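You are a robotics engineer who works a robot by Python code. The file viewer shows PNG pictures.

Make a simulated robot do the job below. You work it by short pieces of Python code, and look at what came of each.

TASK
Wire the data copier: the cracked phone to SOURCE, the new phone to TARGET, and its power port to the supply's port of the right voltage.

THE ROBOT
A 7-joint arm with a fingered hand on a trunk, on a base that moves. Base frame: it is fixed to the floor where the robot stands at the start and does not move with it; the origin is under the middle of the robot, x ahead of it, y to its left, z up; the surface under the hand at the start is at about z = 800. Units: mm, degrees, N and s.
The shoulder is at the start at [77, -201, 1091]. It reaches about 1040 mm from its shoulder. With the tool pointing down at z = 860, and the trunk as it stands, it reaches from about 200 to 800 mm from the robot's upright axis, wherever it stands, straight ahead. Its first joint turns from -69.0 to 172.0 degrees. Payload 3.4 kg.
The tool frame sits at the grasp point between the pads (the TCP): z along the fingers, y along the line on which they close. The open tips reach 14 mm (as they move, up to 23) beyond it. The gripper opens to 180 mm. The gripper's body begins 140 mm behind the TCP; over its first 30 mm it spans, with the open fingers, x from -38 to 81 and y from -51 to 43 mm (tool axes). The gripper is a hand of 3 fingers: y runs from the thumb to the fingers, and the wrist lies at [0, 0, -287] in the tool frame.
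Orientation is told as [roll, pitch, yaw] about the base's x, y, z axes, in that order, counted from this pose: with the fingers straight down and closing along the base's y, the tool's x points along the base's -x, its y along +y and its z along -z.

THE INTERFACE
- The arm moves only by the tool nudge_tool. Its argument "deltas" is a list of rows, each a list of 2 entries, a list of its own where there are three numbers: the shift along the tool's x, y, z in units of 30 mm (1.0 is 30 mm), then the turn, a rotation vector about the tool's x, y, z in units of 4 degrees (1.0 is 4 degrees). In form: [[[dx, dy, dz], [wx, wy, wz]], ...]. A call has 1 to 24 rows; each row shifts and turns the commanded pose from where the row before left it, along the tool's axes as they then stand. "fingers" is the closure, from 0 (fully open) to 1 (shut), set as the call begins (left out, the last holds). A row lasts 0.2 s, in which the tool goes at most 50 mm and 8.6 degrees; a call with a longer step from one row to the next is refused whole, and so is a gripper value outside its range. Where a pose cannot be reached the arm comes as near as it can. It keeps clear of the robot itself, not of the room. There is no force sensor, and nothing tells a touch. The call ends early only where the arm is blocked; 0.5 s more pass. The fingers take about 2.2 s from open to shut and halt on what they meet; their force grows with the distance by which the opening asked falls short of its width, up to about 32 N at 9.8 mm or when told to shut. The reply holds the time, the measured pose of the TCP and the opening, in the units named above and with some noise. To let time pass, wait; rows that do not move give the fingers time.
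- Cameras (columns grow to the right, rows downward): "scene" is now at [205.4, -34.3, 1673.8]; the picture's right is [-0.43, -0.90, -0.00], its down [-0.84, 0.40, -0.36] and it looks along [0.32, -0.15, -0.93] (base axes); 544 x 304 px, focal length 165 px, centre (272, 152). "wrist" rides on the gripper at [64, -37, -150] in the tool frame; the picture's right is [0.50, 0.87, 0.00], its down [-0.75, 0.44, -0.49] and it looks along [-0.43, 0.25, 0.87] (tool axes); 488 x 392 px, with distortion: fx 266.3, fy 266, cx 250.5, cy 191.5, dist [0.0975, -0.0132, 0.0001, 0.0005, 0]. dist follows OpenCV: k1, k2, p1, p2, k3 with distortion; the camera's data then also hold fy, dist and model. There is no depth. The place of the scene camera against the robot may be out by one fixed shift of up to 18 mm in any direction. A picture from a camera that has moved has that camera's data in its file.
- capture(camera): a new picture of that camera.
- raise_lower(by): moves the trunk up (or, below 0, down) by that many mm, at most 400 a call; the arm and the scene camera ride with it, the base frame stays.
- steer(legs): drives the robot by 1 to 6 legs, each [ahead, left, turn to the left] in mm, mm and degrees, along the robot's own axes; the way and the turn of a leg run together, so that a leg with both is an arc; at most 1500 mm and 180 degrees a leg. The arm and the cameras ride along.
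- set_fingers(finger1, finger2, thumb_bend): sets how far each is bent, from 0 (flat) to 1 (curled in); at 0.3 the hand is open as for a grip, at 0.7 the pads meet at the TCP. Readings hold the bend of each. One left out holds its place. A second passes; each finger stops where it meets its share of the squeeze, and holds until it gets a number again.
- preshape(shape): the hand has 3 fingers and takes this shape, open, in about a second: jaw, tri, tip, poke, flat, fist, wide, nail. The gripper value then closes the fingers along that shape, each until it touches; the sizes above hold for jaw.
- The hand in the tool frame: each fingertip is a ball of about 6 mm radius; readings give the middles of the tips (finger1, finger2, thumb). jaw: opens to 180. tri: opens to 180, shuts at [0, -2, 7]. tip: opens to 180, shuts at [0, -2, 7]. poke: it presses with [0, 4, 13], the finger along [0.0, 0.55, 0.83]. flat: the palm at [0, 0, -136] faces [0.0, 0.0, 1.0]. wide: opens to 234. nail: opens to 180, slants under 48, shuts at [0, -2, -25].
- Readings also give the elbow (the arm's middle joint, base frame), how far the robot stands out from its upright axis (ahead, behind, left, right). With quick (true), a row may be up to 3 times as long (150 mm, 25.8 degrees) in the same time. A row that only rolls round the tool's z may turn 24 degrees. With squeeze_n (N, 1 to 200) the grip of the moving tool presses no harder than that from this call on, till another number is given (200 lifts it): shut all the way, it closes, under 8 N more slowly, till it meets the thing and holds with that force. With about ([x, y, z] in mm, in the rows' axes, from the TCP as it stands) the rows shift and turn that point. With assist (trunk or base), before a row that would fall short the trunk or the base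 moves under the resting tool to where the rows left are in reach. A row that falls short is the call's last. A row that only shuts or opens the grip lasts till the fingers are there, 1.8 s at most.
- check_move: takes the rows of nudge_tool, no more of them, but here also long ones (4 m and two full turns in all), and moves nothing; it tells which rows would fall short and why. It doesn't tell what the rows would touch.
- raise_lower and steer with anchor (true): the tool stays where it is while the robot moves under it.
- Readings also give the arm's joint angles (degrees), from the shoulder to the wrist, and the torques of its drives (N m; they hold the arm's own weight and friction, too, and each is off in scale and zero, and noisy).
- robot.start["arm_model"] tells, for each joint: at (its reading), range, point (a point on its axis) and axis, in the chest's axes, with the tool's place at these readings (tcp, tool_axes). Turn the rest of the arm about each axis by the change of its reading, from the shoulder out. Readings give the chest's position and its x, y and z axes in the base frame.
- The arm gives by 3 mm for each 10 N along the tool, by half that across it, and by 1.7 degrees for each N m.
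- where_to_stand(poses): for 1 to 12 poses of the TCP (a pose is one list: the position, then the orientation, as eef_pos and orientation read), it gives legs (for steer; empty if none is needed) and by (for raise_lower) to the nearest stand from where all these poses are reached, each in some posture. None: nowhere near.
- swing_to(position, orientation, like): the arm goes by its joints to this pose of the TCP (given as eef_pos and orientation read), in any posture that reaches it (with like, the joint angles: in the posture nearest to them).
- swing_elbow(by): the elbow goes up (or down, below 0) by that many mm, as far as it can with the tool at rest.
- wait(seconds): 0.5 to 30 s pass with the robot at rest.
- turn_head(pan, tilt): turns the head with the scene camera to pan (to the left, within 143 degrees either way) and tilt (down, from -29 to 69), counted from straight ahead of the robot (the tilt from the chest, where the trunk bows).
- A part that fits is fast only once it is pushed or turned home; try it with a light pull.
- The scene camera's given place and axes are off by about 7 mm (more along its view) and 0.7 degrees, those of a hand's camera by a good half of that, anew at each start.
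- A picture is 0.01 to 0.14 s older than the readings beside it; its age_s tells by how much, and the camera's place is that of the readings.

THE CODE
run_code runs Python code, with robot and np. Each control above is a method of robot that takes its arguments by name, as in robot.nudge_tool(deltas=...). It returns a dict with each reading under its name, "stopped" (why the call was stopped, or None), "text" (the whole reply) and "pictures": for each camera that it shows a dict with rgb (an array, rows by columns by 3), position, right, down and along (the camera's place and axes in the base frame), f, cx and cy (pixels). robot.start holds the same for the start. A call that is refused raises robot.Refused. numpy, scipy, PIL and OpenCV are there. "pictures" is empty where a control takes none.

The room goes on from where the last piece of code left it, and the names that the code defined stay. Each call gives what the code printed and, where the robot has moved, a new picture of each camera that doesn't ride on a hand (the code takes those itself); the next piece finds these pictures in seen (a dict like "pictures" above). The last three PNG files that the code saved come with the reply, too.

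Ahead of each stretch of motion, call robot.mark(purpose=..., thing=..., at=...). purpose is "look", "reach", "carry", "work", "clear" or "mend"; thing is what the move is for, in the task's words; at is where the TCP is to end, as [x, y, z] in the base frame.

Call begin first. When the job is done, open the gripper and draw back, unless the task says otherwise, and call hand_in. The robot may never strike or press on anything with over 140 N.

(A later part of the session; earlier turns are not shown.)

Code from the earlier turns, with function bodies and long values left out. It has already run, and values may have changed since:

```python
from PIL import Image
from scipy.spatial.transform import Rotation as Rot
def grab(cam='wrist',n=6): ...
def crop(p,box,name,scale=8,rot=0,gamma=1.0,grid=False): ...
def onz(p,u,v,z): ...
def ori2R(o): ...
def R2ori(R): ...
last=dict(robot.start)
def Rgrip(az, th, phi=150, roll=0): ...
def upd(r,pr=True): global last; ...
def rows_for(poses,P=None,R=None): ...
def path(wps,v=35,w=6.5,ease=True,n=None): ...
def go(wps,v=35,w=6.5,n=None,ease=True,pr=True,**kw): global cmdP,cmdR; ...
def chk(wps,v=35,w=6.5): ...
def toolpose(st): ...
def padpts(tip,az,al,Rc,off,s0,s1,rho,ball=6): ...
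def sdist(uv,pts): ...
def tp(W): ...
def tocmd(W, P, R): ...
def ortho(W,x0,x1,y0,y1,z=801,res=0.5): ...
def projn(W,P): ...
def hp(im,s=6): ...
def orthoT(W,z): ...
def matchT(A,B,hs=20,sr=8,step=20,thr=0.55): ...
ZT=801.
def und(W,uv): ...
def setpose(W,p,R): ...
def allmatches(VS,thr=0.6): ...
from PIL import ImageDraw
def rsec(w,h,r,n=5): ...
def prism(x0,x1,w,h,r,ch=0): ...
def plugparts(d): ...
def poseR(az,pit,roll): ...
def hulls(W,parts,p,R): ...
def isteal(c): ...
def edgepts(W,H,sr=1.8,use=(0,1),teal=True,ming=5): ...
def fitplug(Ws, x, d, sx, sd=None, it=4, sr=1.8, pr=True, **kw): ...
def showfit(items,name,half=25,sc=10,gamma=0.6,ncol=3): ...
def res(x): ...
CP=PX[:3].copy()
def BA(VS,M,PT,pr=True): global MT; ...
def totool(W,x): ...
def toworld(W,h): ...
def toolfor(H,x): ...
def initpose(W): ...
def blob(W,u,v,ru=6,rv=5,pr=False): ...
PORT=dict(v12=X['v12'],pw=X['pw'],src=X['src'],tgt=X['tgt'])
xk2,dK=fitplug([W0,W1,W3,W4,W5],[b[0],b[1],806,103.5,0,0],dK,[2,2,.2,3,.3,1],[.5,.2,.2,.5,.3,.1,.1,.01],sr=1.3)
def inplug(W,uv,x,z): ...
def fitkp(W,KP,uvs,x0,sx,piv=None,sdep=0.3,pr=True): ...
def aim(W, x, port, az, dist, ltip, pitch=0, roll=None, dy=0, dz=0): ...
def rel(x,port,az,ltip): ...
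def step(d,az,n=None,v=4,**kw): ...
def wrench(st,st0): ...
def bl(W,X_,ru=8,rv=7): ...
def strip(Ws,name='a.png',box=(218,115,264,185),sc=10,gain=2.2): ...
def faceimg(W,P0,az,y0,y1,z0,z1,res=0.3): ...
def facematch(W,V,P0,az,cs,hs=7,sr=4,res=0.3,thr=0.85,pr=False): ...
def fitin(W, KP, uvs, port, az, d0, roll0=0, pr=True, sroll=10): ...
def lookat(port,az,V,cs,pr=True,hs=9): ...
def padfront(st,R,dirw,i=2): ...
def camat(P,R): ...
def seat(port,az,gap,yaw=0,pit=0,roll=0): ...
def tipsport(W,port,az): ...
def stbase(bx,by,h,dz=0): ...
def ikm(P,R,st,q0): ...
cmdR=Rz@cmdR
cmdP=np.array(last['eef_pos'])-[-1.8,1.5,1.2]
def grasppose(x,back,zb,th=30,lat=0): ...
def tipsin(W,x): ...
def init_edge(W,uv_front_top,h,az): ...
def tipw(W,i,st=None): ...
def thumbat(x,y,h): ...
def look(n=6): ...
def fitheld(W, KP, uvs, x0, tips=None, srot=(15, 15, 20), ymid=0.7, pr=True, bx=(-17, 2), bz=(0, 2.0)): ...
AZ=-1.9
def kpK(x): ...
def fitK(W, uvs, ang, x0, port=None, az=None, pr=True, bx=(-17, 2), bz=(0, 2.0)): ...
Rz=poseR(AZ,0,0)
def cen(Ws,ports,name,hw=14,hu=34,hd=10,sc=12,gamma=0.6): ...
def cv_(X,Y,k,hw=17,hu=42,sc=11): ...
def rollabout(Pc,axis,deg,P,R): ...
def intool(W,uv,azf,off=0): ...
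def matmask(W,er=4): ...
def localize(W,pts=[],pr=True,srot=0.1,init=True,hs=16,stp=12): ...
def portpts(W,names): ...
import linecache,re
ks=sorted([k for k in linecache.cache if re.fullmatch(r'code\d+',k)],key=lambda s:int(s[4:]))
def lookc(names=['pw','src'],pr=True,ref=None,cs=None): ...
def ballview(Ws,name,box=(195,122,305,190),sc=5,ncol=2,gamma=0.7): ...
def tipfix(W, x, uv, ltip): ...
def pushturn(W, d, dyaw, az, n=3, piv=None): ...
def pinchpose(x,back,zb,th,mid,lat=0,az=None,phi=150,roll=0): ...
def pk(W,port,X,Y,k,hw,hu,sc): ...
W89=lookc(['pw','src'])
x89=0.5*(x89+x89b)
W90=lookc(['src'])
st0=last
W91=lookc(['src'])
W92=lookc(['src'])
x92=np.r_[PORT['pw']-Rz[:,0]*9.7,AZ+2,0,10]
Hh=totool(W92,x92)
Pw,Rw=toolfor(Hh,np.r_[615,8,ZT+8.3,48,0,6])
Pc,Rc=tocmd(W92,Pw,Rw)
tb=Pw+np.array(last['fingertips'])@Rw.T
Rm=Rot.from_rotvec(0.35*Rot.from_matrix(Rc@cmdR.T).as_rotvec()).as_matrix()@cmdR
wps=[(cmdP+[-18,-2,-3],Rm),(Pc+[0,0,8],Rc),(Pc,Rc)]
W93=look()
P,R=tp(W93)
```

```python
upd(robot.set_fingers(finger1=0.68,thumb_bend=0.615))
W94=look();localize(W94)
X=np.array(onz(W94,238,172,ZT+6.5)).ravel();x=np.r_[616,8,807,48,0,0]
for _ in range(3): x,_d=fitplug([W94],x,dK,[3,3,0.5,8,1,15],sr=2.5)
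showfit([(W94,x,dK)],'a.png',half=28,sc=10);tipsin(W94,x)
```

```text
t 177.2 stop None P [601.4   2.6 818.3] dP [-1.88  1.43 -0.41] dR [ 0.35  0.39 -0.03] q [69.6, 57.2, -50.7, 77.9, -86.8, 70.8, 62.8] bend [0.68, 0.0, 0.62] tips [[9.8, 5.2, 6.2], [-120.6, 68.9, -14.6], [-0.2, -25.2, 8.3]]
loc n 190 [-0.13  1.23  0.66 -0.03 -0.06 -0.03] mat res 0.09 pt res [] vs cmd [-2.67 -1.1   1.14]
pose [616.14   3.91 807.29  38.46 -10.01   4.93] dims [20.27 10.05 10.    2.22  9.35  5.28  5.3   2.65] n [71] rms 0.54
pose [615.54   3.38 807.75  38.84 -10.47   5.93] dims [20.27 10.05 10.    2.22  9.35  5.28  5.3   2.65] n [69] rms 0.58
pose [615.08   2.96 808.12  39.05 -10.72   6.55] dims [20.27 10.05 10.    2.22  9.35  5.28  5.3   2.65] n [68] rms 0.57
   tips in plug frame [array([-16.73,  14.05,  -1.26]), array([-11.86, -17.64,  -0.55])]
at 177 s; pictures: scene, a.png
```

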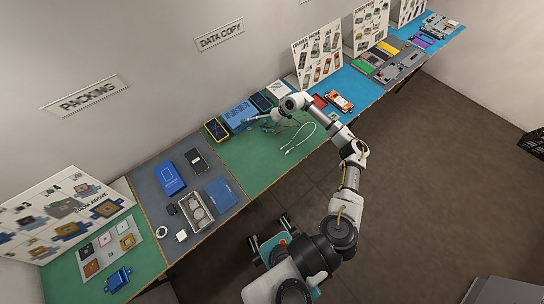

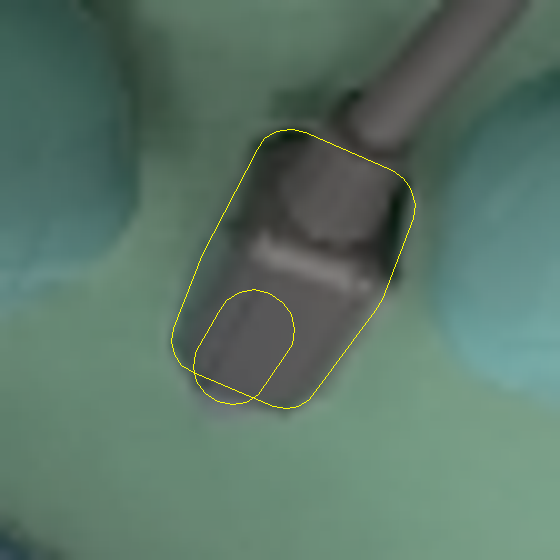

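```python
upd(robot.wait(seconds=0.8))
W95=look();localize(W95)
crop(W95,(210,120,275,195),'b.png',12,gamma=0.55,grid=5)
strip([W94,W95],'a.png',box=(215,130,270,190),sc=10,gain=1.8)
```

```text
t 178.0 stop None P [601.3   2.6 818.4] dP [-1.98  1.43 -0.31] dR [ 0.35  0.39 -0.03] q [69.6, 57.2, -50.7, 77.9, -86.8, 70.8, 62.8] bend [0.68, 0.0, 0.61] tips [[9.8, 5.2, 6.2], [-120.6, 68.9, -14.6], [0.4, -27.5, 7.0]]
loc n 198 [-0.29  1.37  0.57 -0.05 -0.09 -0.04] mat res 0.09 pt res [] vs cmd [-2.73 -1.    1.2 ]
at 178 s; pictures: scene, b.png, a.png
```

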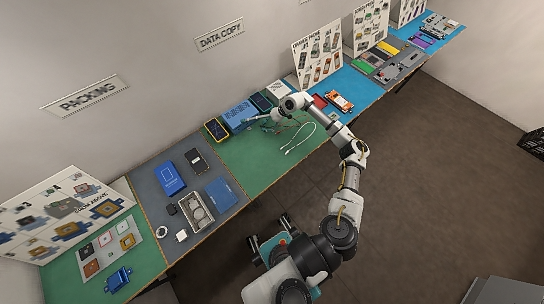

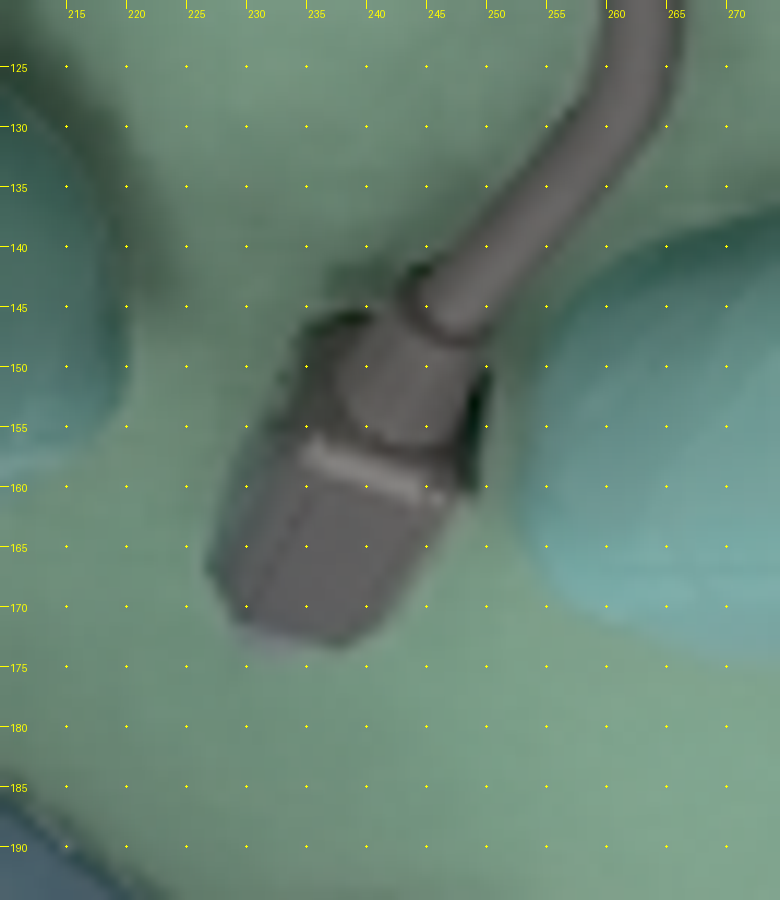

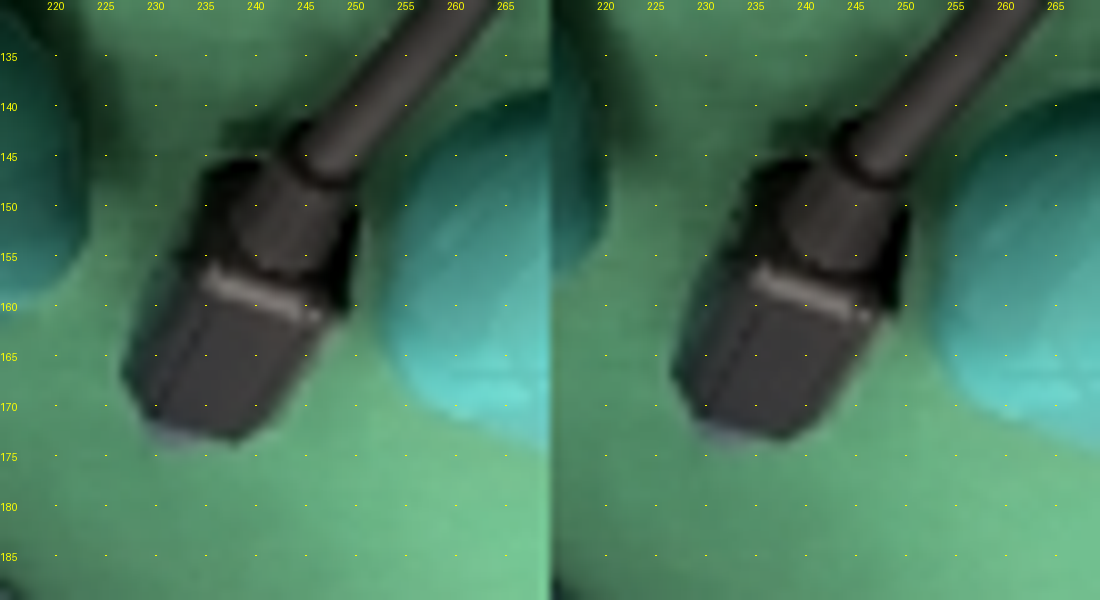

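```python
x=fitK(W95,[(234.5,172.7),(240.5,158.7),(246.5,145),(232.5,174.3)],18,x,bx=(-14,10),bz=(-1,10))
xk1=x.copy()
for _ in range(2): xk1,_d=fitplug([W95],xk1,dK,[2,2,0.5,5,2,8],sr=2)
def Jpose(x,back,th,up=0,yc=-8,dz=0):
    # th: lean relative to the plug's axis ; thumb level with the plug's axis + dz
    R=poseR(x[3],x[4],0);Rg=R@Rgrip(0,th,180);G=x[:3]+R@[-back,0,dz]+[0,0,up];return G-Rg@np.array([0,yc,7.]),Rg
xk1=np.r_[615.5,3.3,807.7,39,-11,0]
Pg,Rg=Jpose(xk1,15,30,up=11,dz=0.7)
Pc,Rc=tocmd(W95,Pg,Rg);print(Pc,cmdP)
Rm=Rot.from_rotvec(0.15*Rot.from_matrix(Rc@cmdR.T).as_rotvec()).as_matrix()@cmdR
robot.mark(purpose='reach',thing='power cable plug, three-finger grip',at=[float(v) for v in Pc])
go([(cmdP+[0,0,9],Rm),(Pc,Rc)],v=7,w=5)
upd(robot.set_fingers(finger1=0.69,finger2=0.69,thumb_bend=0.635))
upd(robot.wait(seconds=1.5))
W96=look();localize(W96)
Image.fromarray(np.clip(W96['rgb'],0,255).astype(np.uint8)).resize((976,784),Image.BICUBIC).save('b.png')
x=xk1.copy()
for _ in range(3): x,_d=fitplug([W95,W96],x,dK,[3,3,2,8,8,15],sr=2.2)
showfit([(W95,x,dK),(W96,x,dK)],'a.png',half=28,sc=10)
```

```text
plug [610.91  -0.42 811.58  40.95  -8.4    0.78] res [-0.4  -0.24  0.11  0.93 -0.17 -0.71 -0.02 -0.11] balls [array([-10.5,  14.5,  -3.3]), array([ -8.3, -19.5,  -2.3])]  
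pose [611.57  -0.55 811.03  40.16 -12.9    6.6 ] dims [20.27 10.05 10.    2.22  9.35  5.28  5.3   2.65] n [75] rms 0.48
pose [611.92  -0.23 810.76  39.95 -12.7    5.97] dims [20.27 10.05 10.    2.22  9.35  5.28  5.3   2.65] n [73] rms 0.46
[600.09  -0.1  827.67] [603.28   1.17 818.71]
t 179.8 stop None P [598.3   2.1 826.1] dP [-1.79  2.2  -1.57] dR [0.02 0.2  0.12] q [81.7, 50.4, -57.7, 73.6, -97.4, 86.4, 59.0] bend [0.68, 0.0, 0.61] tips [[9.8, 5.2, 6.2], [-120.6, 68.9, -14.6], [0.4, -27.5, 7.0]]
t 181.1 stop None P [598.4   2.1 826.2] dP [-1.69  2.2  -1.47] dR [0.09 0.26 0.26] q [81.8, 50.3, -57.8, 73.5, -97.4, 86.4, 59.0] bend [0.69, 0.16, 0.63] tips [[8.0, 3.5, 6.7], [-100.8, 57.7, 0.0], [-0.4, -22.6, 7.3]]
t 182.6 stop None P [598.4   2.1 826.2] dP [-1.69  2.2  -1.47] dR [0.09 0.26 0.26] q [81.8, 50.3, -57.8, 73.5, -97.4, 86.4, 59.0] bend [0.69, 0.34, 0.63] tips [[8.0, 3.5, 6.7], [-74.4, 43.7, 13.6], [-0.4, -22.6, 7.3]]
loc n 341 [ 0.28  0.12  0.72  0.07 -0.02 -0.01] mat res 0.11 pt res [] vs cmd [-2.26 -0.33  2.28]
pose [617.86   5.89 806.03  38.62  -7.93   3.68] dims [20.27 10.05 10.    2.22  9.35  5.28  5.3   2.65] n [77, 72] rms 0.52
pose [617.93   5.96 805.95  38.61  -7.92   3.61] dims [20.27 10.05 10.    2.22  9.35  5.28  5.3   2.65] n [77, 72] rms 0.52
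pose [617.93   5.96 805.95  38.6   -7.93   3.66] dims [20.27 10.05 10.    2.22  9.35  5.28  5.3   2.65] n [77, 72] rms 0.52
at 183 s; pictures: scene, b.png, a.png
```

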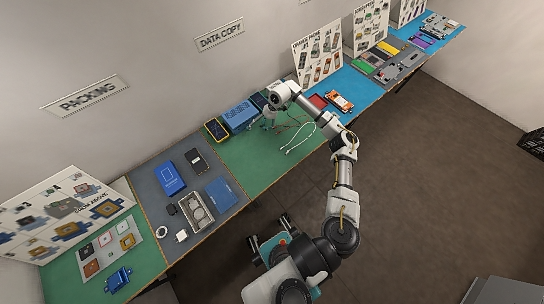

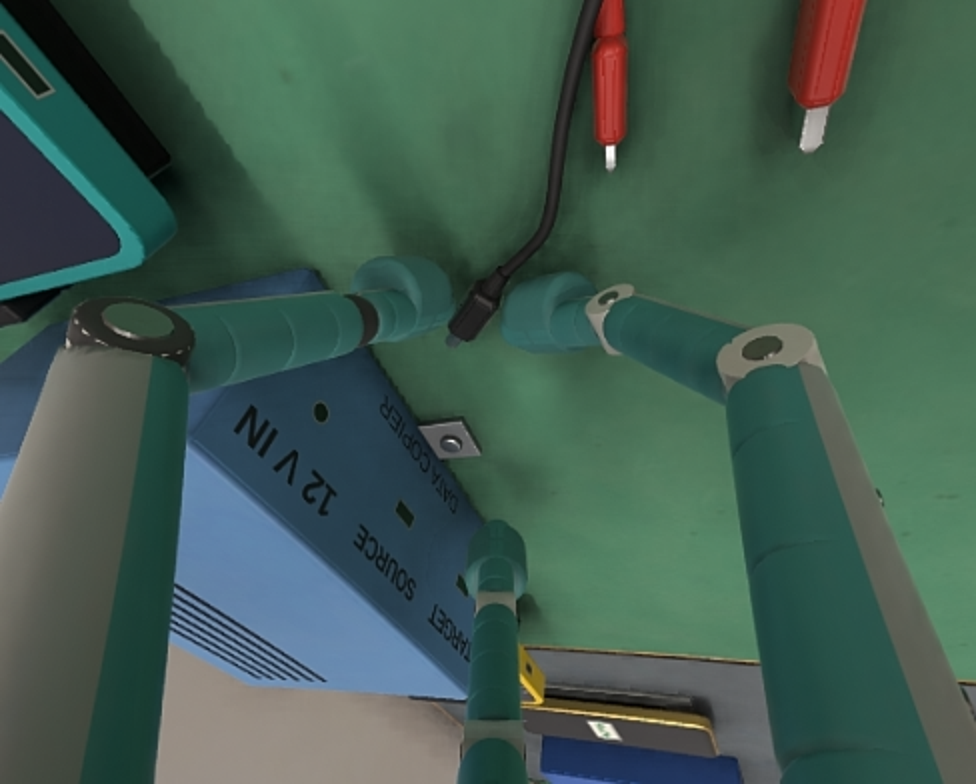

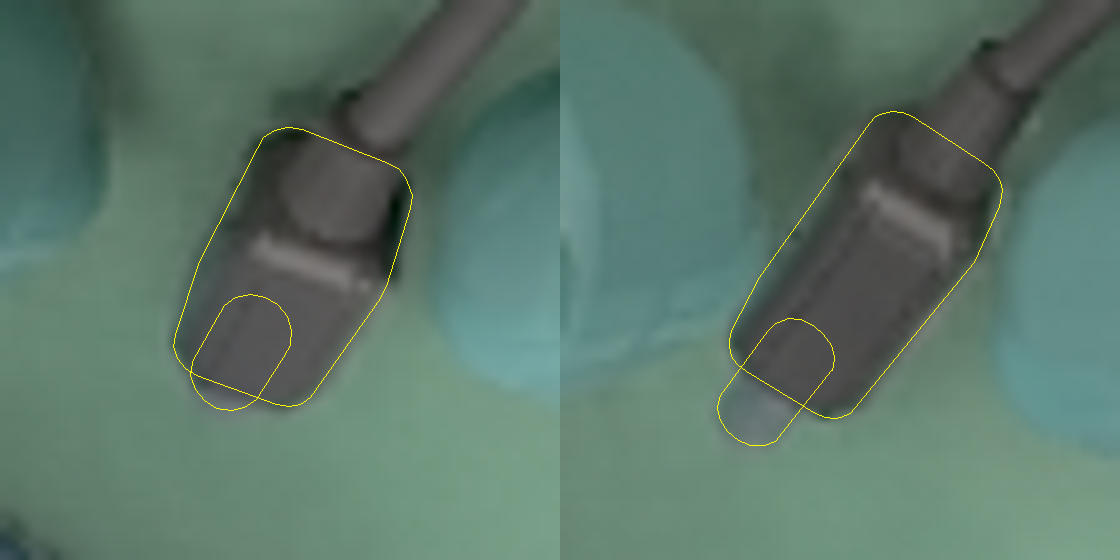

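```python
xk1=x.copy()
Pg,Rg=Jpose(xk1,15,13,up=10,dz=2.3)
Pc,Rc=tocmd(W96,Pg,Rg);print(Pc,cmdP)
go([(Pc,Rc)],v=5,w=3,squeeze_n=20)
upd(robot.wait(seconds=0.6))
W97=look();localize(W97)
Image.fromarray(np.clip(W97['rgb'],0,255).astype(np.uint8)).resize((976,784),Image.BICUBIC).save('b.png')
def tips3(W,x,roll=False):
    P,R=tp(W);Rq_=poseR(x[3],x[4],x[5] if roll else 0);t=(P+np.array(W['st']['fingertips'])@R.T);o=(t-x[:3])@Rq_;print('f1,f2,thumb in plug frame',o.round(1).tolist(),'over mat',(t[:,2]-ZT).round(1));return o
tips3(W97,xk1)
```

```text
[603.35   3.08 824.99] [600.09  -0.1  827.67]
t 184.7 stop None P [600.2   5.  824.3] dP [-3.15  1.92 -0.69] dR [0.17 0.47 0.03] q [89.2, 41.2, -64.0, 63.8, -103.8, 97.9, 60.6] bend [0.69, 0.66, 0.63] tips [[6.4, 4.2, 7.0], [-10.9, 7.2, 9.7], [-0.4, -22.6, 7.3]]
t 185.3 stop None P [600.5   5.2 824.5] dP [-2.85  2.12 -0.49] dR [0.24 0.39 0.03] q [89.2, 41.2, -64.0, 63.8, -103.8, 97.8, 60.6] bend [0.69, 0.69, 0.63] tips [[6.4, 4.2, 7.0], [-8.3, 4.0, 8.5], [-0.4, -22.6, 7.3]]
loc n 358 [-1.31  0.53  0.11  0.05 -0.11  0.13] mat res 0.16 pt res [] vs cmd [-1.83 -0.68  2.31]
f1,f2,thumb in plug frame [[-22.5, 11.7, 10.8], [-7.8, 11.5, 12.7], [-15.9, -15.1, 12.0]] over mat [18.8 18.6 19. ]
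at 185 s; pictures: scene, b.png
```

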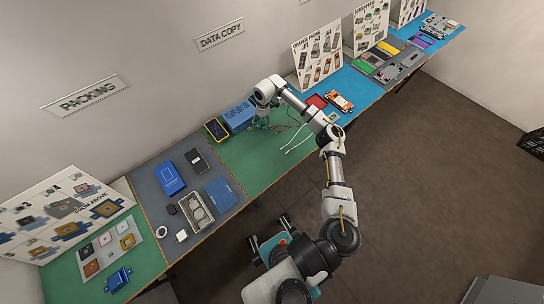

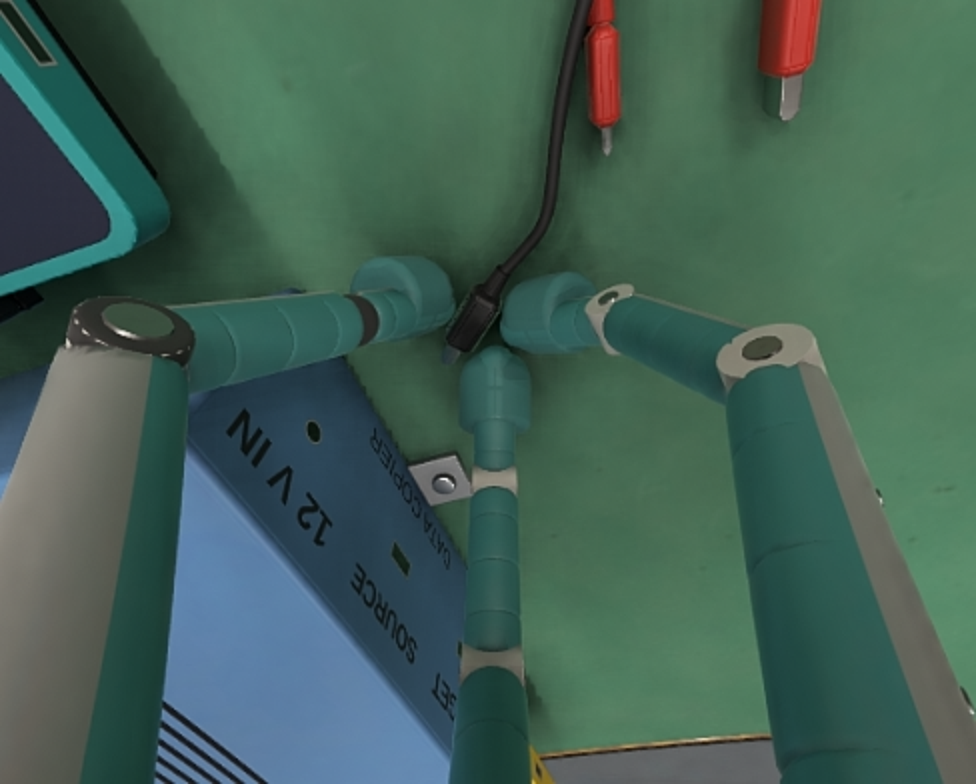

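```python
st0=last
go([(cmdP+poseR(xk1[3],0,0)@[0,1.3,-3],cmdR),(cmdP+poseR(xk1[3],0,0)@[0,1.3,-11],cmdR)],n=4,squeeze_n=6);print('F',wrench(last,st0))
W98=look();localize(W98)
x=xk1.copy()
for _ in range(2): x,_d=fitplug([W96,W97,W98],x,dK,[3,3,2,8,8,15],sr=2)
tips3(W98,x)
def ballview(Ws,name,box=(195,122,305,205),sc=5,ncol=2,gamma=0.7):
    x0,y0,x1,y1=box;T=[]
    for k in Ws:
        W=globals()[k];im=Image.fromarray(((np.clip(W['rgb'][y0:y1,x0:x1],0,255)/255)**gamma*255).astype(np.uint8)).resize(((x1-x0)*sc,(y1-y0)*sc),Image.BICUBIC);d=ImageDraw.Draw(im)
        P,R=tp(W)
        for i in(0,1,2):
            X=P+R@np.array(W['st']['fingertips'][i]);u,v=(projn(W,X)[0]-[x0,y0]+.5)*sc;r=6.3*266/np.linalg.norm(X-W['position'])*sc
            d.ellipse([u-r,v-r,u+r,v+r],outline=(255,255,0))
        d.text((2,2),k+str(W['st']['fingertips']),fill=(255,255,255));T.append(np.array(im))
    while len(T)%ncol:T.append(T[0]*0)
    Image.fromarray(np.vstack([np.hstack(T[i:i+ncol]) for i in range(0,len(T),ncol)])).save(name)
ballview(['W97','W98'],'a.png',box=(195,122,285,205),sc=6)
```

```text
t 186.6 stop None P [599.2   6.  814.7] dP [-3.34  1.9   0.71] dR [0.16 0.33 0.02] q [88.3, 41.4, -64.1, 64.3, -104.0, 96.9, 60.8] bend [0.69, 0.69, 0.63] tips [[6.4, 4.2, 7.0], [-8.3, 4.0, 8.5], [-0.4, -22.6, 7.3]]
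F [ 1.15  0.45 -4.21]
loc n 316 [-0.91  1.23  0.16  0.07 -0.04  0.02] mat res 0.13 pt res [] vs cmd [-2.24 -0.35  3.97]
pose [617.7    5.96 806.2   38.27  -3.69   3.7 ] dims [20.27 10.05 10.    2.22  9.35  5.28  5.3   2.65] n [76, 85, 85] rms 0.64
pose [617.7    5.99 806.18  38.21  -3.33   3.59] dims [20.27 10.05 10.    2.22  9.35  5.28  5.3   2.65] n [77, 84, 84] rms 0.66
f1,f2,thumb in plug frame [[-21.0, 13.2, 3.0], [-6.3, 13.1, 3.7], [-14.1, -13.6, 3.7]] over mat [9.4 9.2 9.7]
at 187 s; pictures: scene, a.png
```

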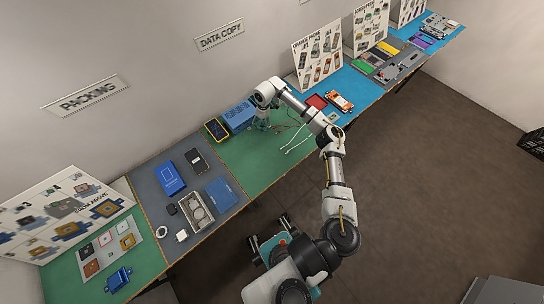

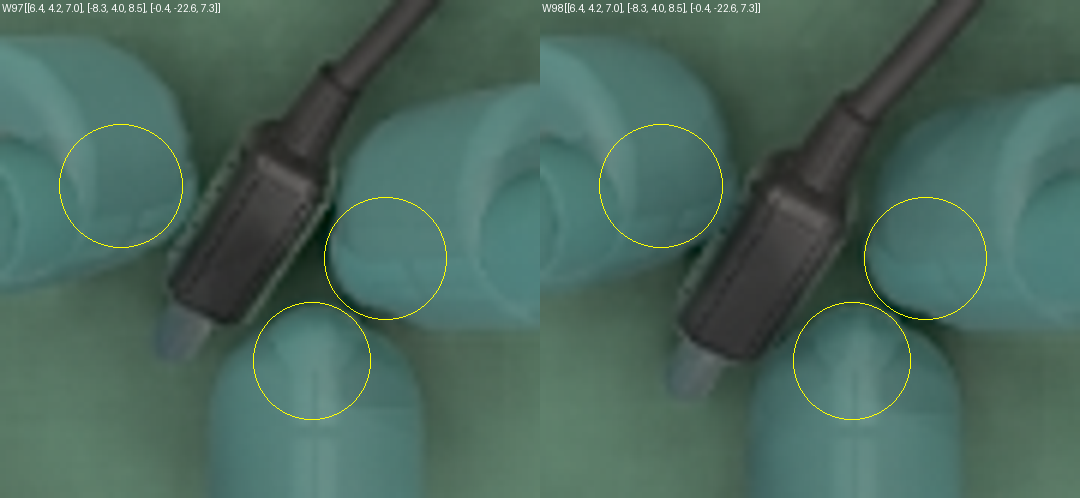

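```python
rowsA=[];rowsB=[];nm=[]
for i in list(range(37,48))+list(range(49,57))+list(range(60,99)):
    W=globals().get('W%d'%i)
    if W is None or 'eef_pos' not in W['st']: continue
    p,r=tp(W);P,R=np.array(W['st']['eef_pos']),ori2R(W['st']['orientation'])
    rowsA.append(np.c_[np.eye(3),r]);rowsB.append(P-p);nm.append(i)
A=np.vstack(rowsA);B=np.concatenate(rowsB);s=np.linalg.lstsq(A,B,rcond=None)[0];res=(A@s-B).reshape(-1,3)
print('const',s[:3],'delta tool',s[3:],'rms',res.std(0),'se',np.sqrt(np.diag(np.linalg.inv(A.T@A)))*res.std())
# given camera place vs eef in tool frame
W=W98;print(ori2R(W['st']['orientation']).T@(W['given'][0]-np.array(W['st']['eef_pos'])),CP,MT)
src=[k for k in ks if 'CP=' in ''.join(linecache.getlines(k))]
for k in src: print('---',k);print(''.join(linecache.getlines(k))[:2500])
```

```text
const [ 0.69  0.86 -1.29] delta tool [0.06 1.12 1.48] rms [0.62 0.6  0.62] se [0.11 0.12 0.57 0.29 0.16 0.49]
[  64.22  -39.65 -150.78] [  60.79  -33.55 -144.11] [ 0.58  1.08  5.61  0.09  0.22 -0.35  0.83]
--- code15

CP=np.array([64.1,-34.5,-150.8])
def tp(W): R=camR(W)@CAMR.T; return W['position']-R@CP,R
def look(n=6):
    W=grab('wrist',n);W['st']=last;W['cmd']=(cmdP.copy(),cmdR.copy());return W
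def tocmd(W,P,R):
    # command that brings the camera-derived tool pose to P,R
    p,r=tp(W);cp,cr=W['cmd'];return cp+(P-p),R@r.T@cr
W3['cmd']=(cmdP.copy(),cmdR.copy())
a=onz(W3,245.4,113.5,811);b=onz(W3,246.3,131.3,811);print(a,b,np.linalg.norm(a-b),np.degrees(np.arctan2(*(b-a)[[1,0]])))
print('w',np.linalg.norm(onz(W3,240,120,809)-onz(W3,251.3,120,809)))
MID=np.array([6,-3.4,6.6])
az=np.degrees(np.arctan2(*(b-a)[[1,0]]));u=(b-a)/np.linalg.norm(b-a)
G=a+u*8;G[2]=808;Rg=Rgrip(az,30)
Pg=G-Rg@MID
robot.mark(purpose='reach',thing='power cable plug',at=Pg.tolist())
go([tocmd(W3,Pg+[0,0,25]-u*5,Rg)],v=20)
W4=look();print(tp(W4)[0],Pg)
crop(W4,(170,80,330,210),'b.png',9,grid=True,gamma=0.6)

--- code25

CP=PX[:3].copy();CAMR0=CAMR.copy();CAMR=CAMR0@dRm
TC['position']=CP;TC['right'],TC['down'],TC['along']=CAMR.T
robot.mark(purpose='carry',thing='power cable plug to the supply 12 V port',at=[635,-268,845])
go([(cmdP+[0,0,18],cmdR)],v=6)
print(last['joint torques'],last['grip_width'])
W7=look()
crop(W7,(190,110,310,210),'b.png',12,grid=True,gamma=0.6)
at 187 s; pictures: none, as the robot has not moved
```

```python
CP=np.array([61.5,-34.0,-146.1])
crop(W98,(240,110,440,230),'a.png',6,gamma=0.8,grid=10)
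for Ws_ in ([W97,W98],[W96,W98],[W96,W97]):
    x=xk1.copy()
    for _ in range(2): x,_d=fitplug(Ws_,x,dK,[3,3,0.3,8,8,15],sr=2,pr=False)
    print(x)
print(projn(W98,tp(W98)[0]+np.array(last['fingertips'])@tp(W98)[1].T))
```

```text
[617.81   6.1  806.1   37.86  -1.92  -1.24]
[618.09   6.36 805.7   38.61  -4.62   3.44]
[617.59   5.92 806.15  38.16  -3.67   5.02]
[[258.63 164.56]
 [246.61 181.41]
 [215.2  152.69]]
at 187 s; pictures: a.png
```

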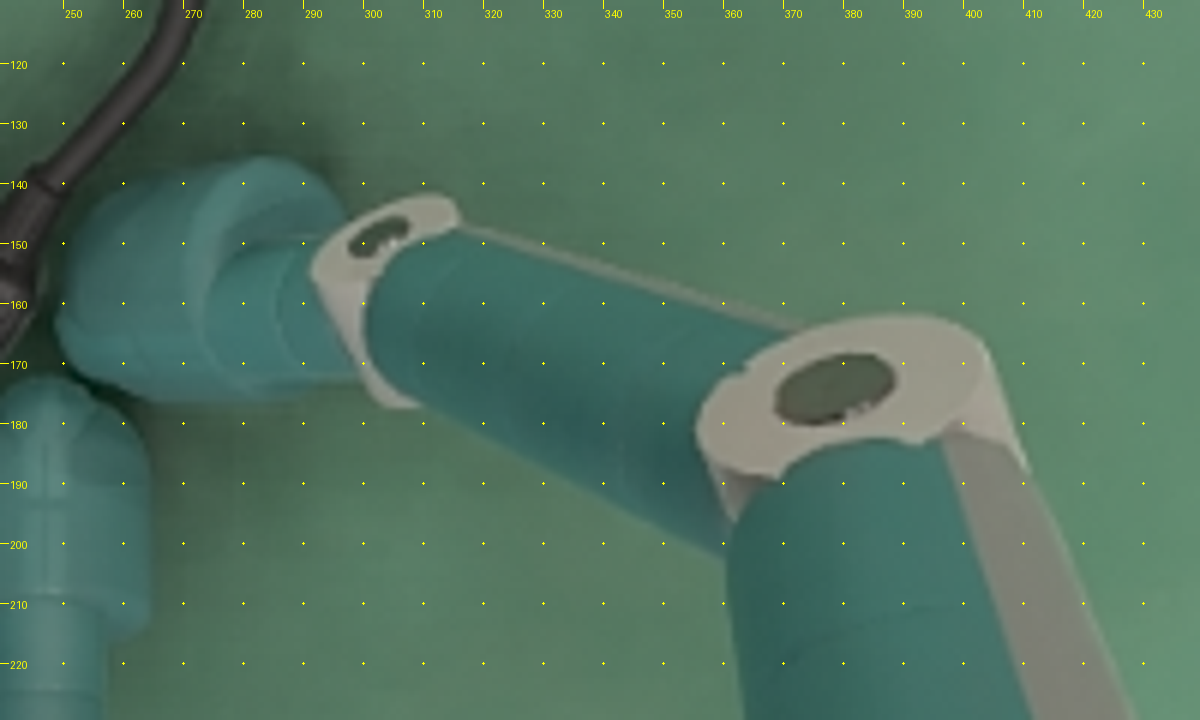

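```python
for off_ in(-6,-7,-8): print(off_,intool(W98,(302.5,149),30,off_),intool(W98,(378.5,174.3),30,off_-1))
dip=intool(W98,(302.5,149),30,-7)[0];kn=intool(W98,(378.5,174.3),30,-8)[0];b=np.array([7.6,7.])
for th in range(0,45,5):
    o=[]
    for q,r in((b+(dip-b)*0.33,10.3),(dip,7),(kn,8)):
        f=(q[0]-b[0])*0.866;u=b[1]-q[1];t=np.radians(th);o.append((round(f*np.cos(t)-u*np.sin(t)+r,1),round(f*np.sin(t)+u*np.cos(t),1)))
    print(th,o)
```

```text
-6 (array([ 35.6, -18.1]), 139.0) (array([ 53.1, -67.5]), 96.4)
-7 (array([ 35.6, -20.5]), 136.4) (array([ 52.8, -69. ]), 94.6)
-8 (array([ 35.6, -22.8]), 133.9) (array([ 52.5, -70.5]), 92.8)
0 [(np.float64(18.3), np.float64(9.1)), (np.float64(31.2), np.float64(27.5)), (np.float64(47.1), np.float64(76.0))]
5 [(np.float64(17.5), np.float64(9.7)), (np.float64(28.8), np.float64(29.5)), (np.float64(40.4), np.float64(79.1))]
10 [(np.float64(16.6), np.float64(10.3)), (np.float64(26.1), np.float64(31.3)), (np.float64(33.4), np.float64(81.6))]
15 [(np.float64(15.7), np.float64(10.8)), (np.float64(23.3), np.float64(32.8)), (np.float64(26.1), np.float64(83.5))]
20 [(np.float64(14.7), np.float64(11.3)), (np.float64(20.4), np.float64(34.1)), (np.float64(18.8), np.float64(84.8))]
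25 [(np.float64(13.7), np.float64(11.6)), (np.float64(17.4), np.float64(35.2)), (np.float64(11.4), np.float64(85.4))]
30 [(np.float64(12.7), np.float64(11.9)), (np.float64(14.2), np.float64(35.9)), (np.float64(3.9), np.float64(85.4))]
35 [(np.float64(11.6), np.float64(12.0)), (np.float64(11.1), np.float64(36.4)), (np.float64(-3.5), np.float64(84.7))]
40 [(np.float64(10.6), np.float64(12.1)), (np.float64(7.9), np.float64(36.7)), (np.float64(-10.9), np.float64(83.4))]
at 187 s; pictures: none, as the robot has not moved
```

```python
xk1=np.r_[617.8,6.1,806.0,38.1,-3,2]
o=tips3(W98,xk1)
step([-15.6-o[:2,0].mean(),-1.3,0.7],xk1[3],n=1)
upd(robot.set_fingers(finger1=0.715,finger2=0.715,thumb_bend=0.70));print('F',wrench(last,st0))
upd(robot.wait(seconds=0.6))
W99=look();localize(W99)
x=xk1.copy()
for _ in range(2): x,_d=fitplug([W99],x,dK,[3,3,0.3,8,3,8],sr=2)
tips3(W99,x)
ballview(['W98','W99'],'a.png',box=(195,122,285,205),sc=6)
```

```text
f1,f2,thumb in plug frame [[-20.2, 13.6, 1.4], [-5.5, 13.5, 2.0], [-13.3, -13.2, 2.1]] over mat [7.5 7.3 7.8]
t 187.5 stop None P [600.5   3.5 815.5] dP [-0.67  2.13  0.81] dR [0.28 0.17 0.12] q [88.2, 41.6, -64.1, 64.4, -103.9, 96.9, 60.6] bend [0.69, 0.69, 0.63] tips [[6.4, 4.2, 7.0], [-8.3, 4.0, 8.5], [-0.4, -22.6, 7.3]]
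t 188.7 stop None P [600.3   3.3 817.5] dP [-0.87  1.93  2.81] dR [-0.01  0.06  0.09] q [88.3, 41.7, -64.0, 64.4, -104.0, 96.8, 60.5] bend [0.67, 0.71, 0.65] tips [[13.0, 2.4, 8.3], [-4.1, 1.6, 5.6], [0.9, -20.6, 8.8]]
F [-2.04 -0.25 -4.57]
t 189.3 stop None P [600.2   3.3 817.6] dP [-0.97  1.93  2.91] dR [0.06 0.12 0.1 ] q [88.3, 41.7, -64.0, 64.4, -104.0, 96.9, 60.5] bend [0.67, 0.71, 0.65] tips [[13.3, 3.1, 8.4], [-4.1, 1.6, 5.6], [0.9, -20.6, 8.8]]
loc n 359 [-0.17 -0.64  0.44  0.02 -0.06 -0.  ] mat res 0.13 pt res [] vs cmd [-0.45  0.95  2.85]
pose [618.98   4.77 806.05  36.15  -1.09   4.21] dims [20.27 10.05 10.    2.22  9.35  5.28  5.3   2.65] n [65] rms 0.61
pose [618.96   4.85 806.11  36.13  -1.3    2.72] dims [20.27 10.05 10.    2.22  9.35  5.28  5.3   2.65] n [62] rms 0.53
f1,f2,thumb in plug frame [[-28.8, 11.3, 1.2], [-11.8, 10.5, 6.0], [-15.5, -11.9, 2.3]] over mat [ 6.9 11.3  7.7]
at 189 s; pictures: scene, a.png
```

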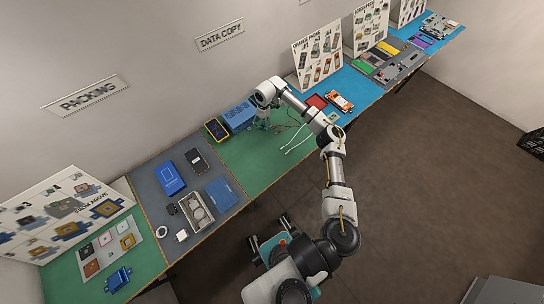

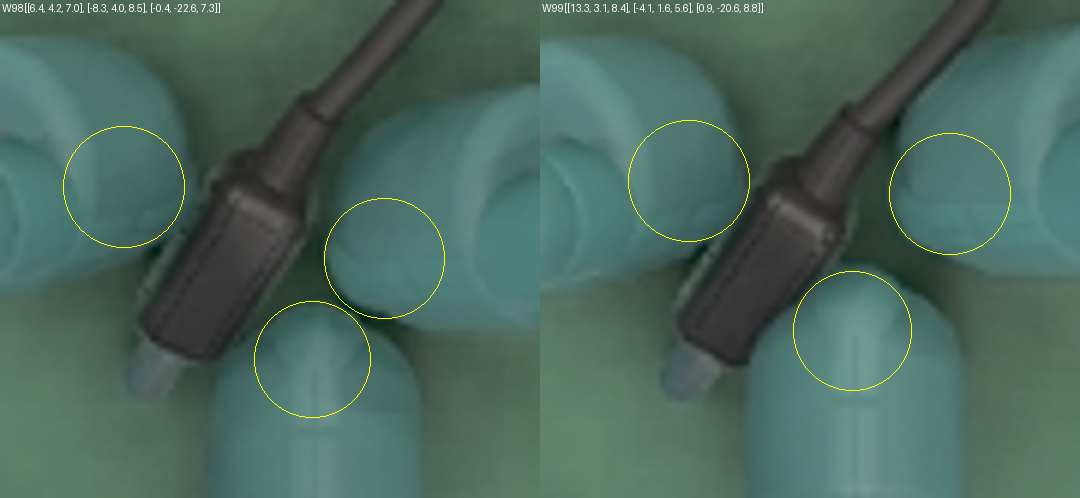

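```python
step([0,0,2.2],xk1[3],n=2);print('F',wrench(last,st0))
upd(robot.wait(seconds=1.0));print('F',wrench(last,st0))
W100=look();localize(W100)
for _ in range(2): x,_d=fitplug([W100],x,dK,[3,3,0.3,8,3,8],sr=2)
tips3(W100,x)
ballview(['W99','W100'],'a.png',box=(195,122,285,205),sc=6)
```

```text
t 190.3 stop None P [599.3   3.8 816. ] dP [-1.87  2.43 -0.89] dR [0.02 0.34 0.11] q [88.4, 41.7, -64.0, 64.5, -103.9, 97.1, 60.6] bend [0.66, 0.71, 0.66] tips [[15.5, 1.6, 8.6], [-2.4, 2.5, 4.6], [-0.2, -19.9, 9.0]]
F [-0.75 -0.67 -1.75]
t 191.5 stop None P [600.    3.  816.5] dP [-1.17  1.63 -0.39] dR [0.02 0.34 0.11] q [88.4, 41.7, -64.0, 64.5, -103.9, 97.1, 60.7] bend [0.65, 0.71, 0.67] tips [[18.8, 1.1, 7.9], [-1.2, 1.9, 6.1], [-0.1, -19.9, 10.8]]
F [-0.97 -0.33 -3.47]
loc n 355 [-1.22  0.71 -0.29  0.03 -0.1   0.04] mat res 0.12 pt res [] vs cmd [-1.68  0.37  1.97]
pose [616.94   5.96 806.07  40.33  -2.77  10.91] dims [20.27 10.05 10.    2.22  9.35  5.28  5.3   2.65] n [61] rms 0.65
pose [617.     6.09 806.01  40.05  -4.12  11.28] dims [20.27 10.05 10.    2.22  9.35  5.28  5.3   2.65] n [61] rms 0.53
f1,f2,thumb in plug frame [[-34.3, 9.5, 0.8], [-14.9, 9.8, 5.8], [-15.8, -12.0, 1.0]] over mat [ 8.3 11.9  7.1]
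at 192 s; pictures: scene, a.png
```

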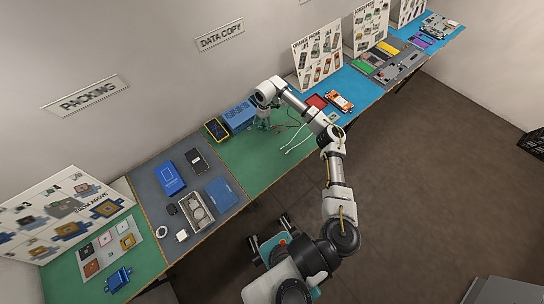

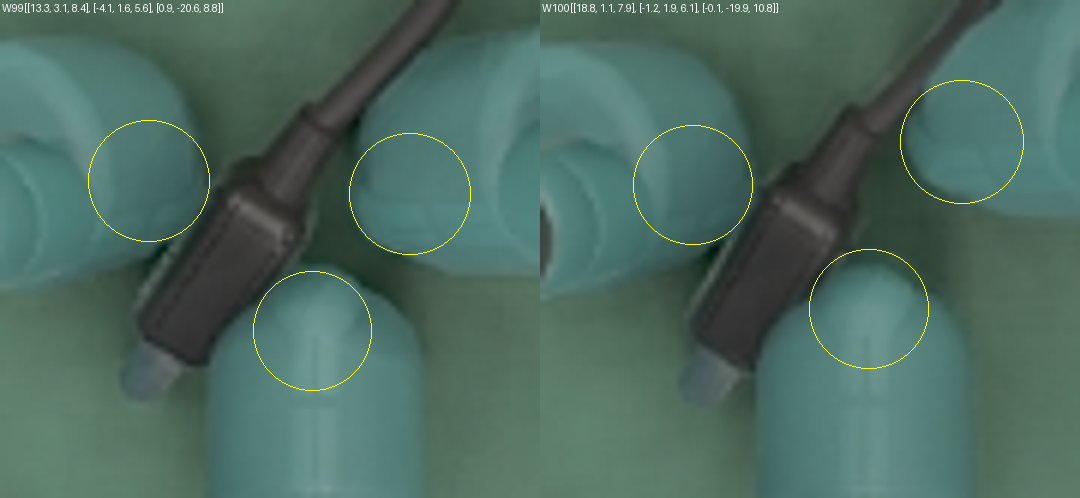

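```python
import inspect
from PIL import Image
W101=look()
Image.fromarray(W101['rgb'].astype(np.uint8)).resize((1464,1176),Image.LANCZOS).save('/tmp/w101.png')
S=robot.capture(camera='scene')['pictures']['scene']
Image.fromarray(S['rgb']).resize((1632,912),Image.LANCZOS).save('/tmp/s.png')
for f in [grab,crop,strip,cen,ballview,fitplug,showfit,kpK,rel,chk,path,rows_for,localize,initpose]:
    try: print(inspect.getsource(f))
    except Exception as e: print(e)
print(x,cmdP,cmdR)
```

```text
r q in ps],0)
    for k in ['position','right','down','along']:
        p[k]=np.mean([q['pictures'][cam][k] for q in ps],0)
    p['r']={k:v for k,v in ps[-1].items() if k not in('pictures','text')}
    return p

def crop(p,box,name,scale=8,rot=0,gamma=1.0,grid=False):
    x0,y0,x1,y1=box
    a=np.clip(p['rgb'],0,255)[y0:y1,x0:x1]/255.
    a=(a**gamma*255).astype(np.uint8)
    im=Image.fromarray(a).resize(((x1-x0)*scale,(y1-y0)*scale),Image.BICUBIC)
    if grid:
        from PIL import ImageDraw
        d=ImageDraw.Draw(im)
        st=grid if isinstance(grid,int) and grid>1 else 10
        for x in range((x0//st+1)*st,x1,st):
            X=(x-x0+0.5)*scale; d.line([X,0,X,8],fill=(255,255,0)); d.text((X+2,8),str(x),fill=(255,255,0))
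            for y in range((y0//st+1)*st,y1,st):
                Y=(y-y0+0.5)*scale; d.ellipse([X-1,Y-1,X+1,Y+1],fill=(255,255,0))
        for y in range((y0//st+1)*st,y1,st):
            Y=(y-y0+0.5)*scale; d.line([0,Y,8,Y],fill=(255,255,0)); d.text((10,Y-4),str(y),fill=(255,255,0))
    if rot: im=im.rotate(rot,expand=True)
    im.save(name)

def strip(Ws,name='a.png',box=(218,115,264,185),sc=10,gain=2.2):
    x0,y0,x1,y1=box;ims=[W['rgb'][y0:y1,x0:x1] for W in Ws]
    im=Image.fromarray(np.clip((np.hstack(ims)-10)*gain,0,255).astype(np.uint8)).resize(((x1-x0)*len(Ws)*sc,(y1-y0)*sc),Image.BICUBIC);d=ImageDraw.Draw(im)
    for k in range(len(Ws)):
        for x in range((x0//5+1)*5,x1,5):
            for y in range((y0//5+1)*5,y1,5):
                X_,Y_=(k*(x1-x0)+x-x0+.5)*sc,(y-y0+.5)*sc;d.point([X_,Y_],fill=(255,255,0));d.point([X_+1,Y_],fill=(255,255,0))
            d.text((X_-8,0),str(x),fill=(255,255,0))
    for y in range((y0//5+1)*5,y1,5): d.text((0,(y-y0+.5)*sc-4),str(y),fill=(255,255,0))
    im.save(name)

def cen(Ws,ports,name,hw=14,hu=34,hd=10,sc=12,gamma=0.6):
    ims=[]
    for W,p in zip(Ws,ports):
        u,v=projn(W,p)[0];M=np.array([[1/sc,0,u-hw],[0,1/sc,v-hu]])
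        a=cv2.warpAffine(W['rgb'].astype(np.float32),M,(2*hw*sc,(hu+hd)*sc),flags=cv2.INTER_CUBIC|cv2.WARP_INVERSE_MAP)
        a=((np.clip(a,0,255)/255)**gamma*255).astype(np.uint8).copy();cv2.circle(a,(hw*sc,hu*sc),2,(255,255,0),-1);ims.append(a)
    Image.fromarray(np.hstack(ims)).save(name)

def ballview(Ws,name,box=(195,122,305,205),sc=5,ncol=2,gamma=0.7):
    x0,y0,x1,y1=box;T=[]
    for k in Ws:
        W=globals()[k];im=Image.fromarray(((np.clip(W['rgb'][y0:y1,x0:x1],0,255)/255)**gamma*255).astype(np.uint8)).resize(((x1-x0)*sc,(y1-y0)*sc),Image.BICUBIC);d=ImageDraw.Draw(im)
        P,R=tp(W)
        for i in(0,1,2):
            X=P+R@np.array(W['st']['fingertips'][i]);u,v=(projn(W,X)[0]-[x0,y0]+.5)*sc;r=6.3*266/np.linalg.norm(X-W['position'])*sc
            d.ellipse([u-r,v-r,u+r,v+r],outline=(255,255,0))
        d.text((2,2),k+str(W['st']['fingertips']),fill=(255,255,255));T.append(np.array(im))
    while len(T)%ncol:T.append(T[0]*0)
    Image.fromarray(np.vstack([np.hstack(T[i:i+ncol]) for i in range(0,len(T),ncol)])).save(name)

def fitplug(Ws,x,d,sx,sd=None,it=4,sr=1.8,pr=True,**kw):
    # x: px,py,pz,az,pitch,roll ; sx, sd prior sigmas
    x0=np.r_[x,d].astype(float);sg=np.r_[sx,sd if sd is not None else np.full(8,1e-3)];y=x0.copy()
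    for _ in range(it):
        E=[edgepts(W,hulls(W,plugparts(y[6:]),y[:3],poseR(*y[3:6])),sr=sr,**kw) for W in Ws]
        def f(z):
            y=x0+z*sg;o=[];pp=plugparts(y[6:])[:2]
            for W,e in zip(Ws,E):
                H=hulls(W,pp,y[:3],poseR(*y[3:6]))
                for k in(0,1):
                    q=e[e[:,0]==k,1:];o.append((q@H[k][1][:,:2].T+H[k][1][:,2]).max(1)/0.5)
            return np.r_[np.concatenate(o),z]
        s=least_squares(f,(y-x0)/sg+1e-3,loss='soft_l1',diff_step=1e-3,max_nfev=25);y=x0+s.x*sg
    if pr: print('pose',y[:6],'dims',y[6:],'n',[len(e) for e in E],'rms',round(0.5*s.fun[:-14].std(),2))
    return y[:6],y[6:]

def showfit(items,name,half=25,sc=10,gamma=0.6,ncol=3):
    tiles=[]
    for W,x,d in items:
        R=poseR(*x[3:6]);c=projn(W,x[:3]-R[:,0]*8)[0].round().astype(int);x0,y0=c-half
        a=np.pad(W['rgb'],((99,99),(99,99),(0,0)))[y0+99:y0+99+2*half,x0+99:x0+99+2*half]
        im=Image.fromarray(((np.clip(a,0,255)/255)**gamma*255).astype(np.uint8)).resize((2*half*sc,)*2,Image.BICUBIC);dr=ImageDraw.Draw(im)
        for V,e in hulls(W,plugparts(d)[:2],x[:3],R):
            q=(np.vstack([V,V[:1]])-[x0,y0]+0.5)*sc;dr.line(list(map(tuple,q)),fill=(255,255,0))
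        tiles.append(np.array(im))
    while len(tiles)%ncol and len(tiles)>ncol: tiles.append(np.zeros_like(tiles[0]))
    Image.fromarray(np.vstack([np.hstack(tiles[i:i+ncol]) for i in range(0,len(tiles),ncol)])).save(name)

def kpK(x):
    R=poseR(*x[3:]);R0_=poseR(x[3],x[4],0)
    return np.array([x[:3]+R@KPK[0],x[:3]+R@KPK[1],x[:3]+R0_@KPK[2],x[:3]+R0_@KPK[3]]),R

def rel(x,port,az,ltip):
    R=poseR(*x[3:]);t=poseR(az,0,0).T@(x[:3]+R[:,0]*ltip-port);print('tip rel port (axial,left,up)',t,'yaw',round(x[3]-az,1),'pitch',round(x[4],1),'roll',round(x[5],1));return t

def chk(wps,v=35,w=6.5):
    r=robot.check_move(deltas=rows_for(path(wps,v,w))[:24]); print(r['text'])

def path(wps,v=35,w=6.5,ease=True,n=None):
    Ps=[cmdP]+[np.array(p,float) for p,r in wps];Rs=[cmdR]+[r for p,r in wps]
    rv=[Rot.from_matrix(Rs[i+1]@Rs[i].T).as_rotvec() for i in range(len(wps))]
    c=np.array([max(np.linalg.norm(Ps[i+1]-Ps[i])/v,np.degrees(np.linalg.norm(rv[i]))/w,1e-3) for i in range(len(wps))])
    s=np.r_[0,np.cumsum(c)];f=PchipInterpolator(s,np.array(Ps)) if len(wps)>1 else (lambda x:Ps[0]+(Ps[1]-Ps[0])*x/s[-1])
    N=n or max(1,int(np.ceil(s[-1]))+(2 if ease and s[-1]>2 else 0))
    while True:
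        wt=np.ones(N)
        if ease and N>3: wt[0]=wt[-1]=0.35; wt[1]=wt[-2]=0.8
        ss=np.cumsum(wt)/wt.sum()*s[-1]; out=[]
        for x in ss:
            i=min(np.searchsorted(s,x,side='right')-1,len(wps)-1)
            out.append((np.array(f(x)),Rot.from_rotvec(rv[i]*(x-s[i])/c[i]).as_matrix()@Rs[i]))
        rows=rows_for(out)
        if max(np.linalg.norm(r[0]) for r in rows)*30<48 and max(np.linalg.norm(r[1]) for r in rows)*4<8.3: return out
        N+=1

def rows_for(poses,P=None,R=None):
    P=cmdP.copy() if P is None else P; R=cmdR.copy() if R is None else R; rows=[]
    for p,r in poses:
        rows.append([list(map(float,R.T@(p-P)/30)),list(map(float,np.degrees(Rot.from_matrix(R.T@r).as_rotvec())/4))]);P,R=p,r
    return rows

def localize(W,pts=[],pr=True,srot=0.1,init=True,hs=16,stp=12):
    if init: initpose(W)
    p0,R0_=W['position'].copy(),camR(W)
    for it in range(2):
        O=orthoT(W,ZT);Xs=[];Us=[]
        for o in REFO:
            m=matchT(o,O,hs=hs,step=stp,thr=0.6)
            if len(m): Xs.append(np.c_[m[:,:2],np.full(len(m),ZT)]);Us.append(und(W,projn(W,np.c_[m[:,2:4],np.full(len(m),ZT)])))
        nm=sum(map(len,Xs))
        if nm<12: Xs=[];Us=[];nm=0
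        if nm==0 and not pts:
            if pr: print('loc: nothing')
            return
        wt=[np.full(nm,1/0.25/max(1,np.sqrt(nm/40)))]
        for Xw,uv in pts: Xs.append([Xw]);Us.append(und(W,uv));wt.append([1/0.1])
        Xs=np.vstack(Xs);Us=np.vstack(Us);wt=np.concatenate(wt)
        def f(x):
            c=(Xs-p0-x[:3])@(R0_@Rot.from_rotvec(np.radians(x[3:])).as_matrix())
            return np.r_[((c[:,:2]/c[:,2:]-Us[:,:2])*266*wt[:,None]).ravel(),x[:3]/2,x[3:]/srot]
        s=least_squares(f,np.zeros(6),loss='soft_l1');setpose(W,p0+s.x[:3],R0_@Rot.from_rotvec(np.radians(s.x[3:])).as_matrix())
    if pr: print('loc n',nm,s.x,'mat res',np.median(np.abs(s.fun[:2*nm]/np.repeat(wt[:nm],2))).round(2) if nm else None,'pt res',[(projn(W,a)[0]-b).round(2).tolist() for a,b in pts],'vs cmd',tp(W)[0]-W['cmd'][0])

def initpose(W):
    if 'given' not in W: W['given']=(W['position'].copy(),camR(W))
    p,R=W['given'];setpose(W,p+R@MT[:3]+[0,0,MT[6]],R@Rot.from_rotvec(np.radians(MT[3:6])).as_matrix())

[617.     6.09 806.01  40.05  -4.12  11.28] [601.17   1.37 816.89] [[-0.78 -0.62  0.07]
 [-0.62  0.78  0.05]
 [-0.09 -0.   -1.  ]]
at 192 s; pictures: w101.png, s.png
```

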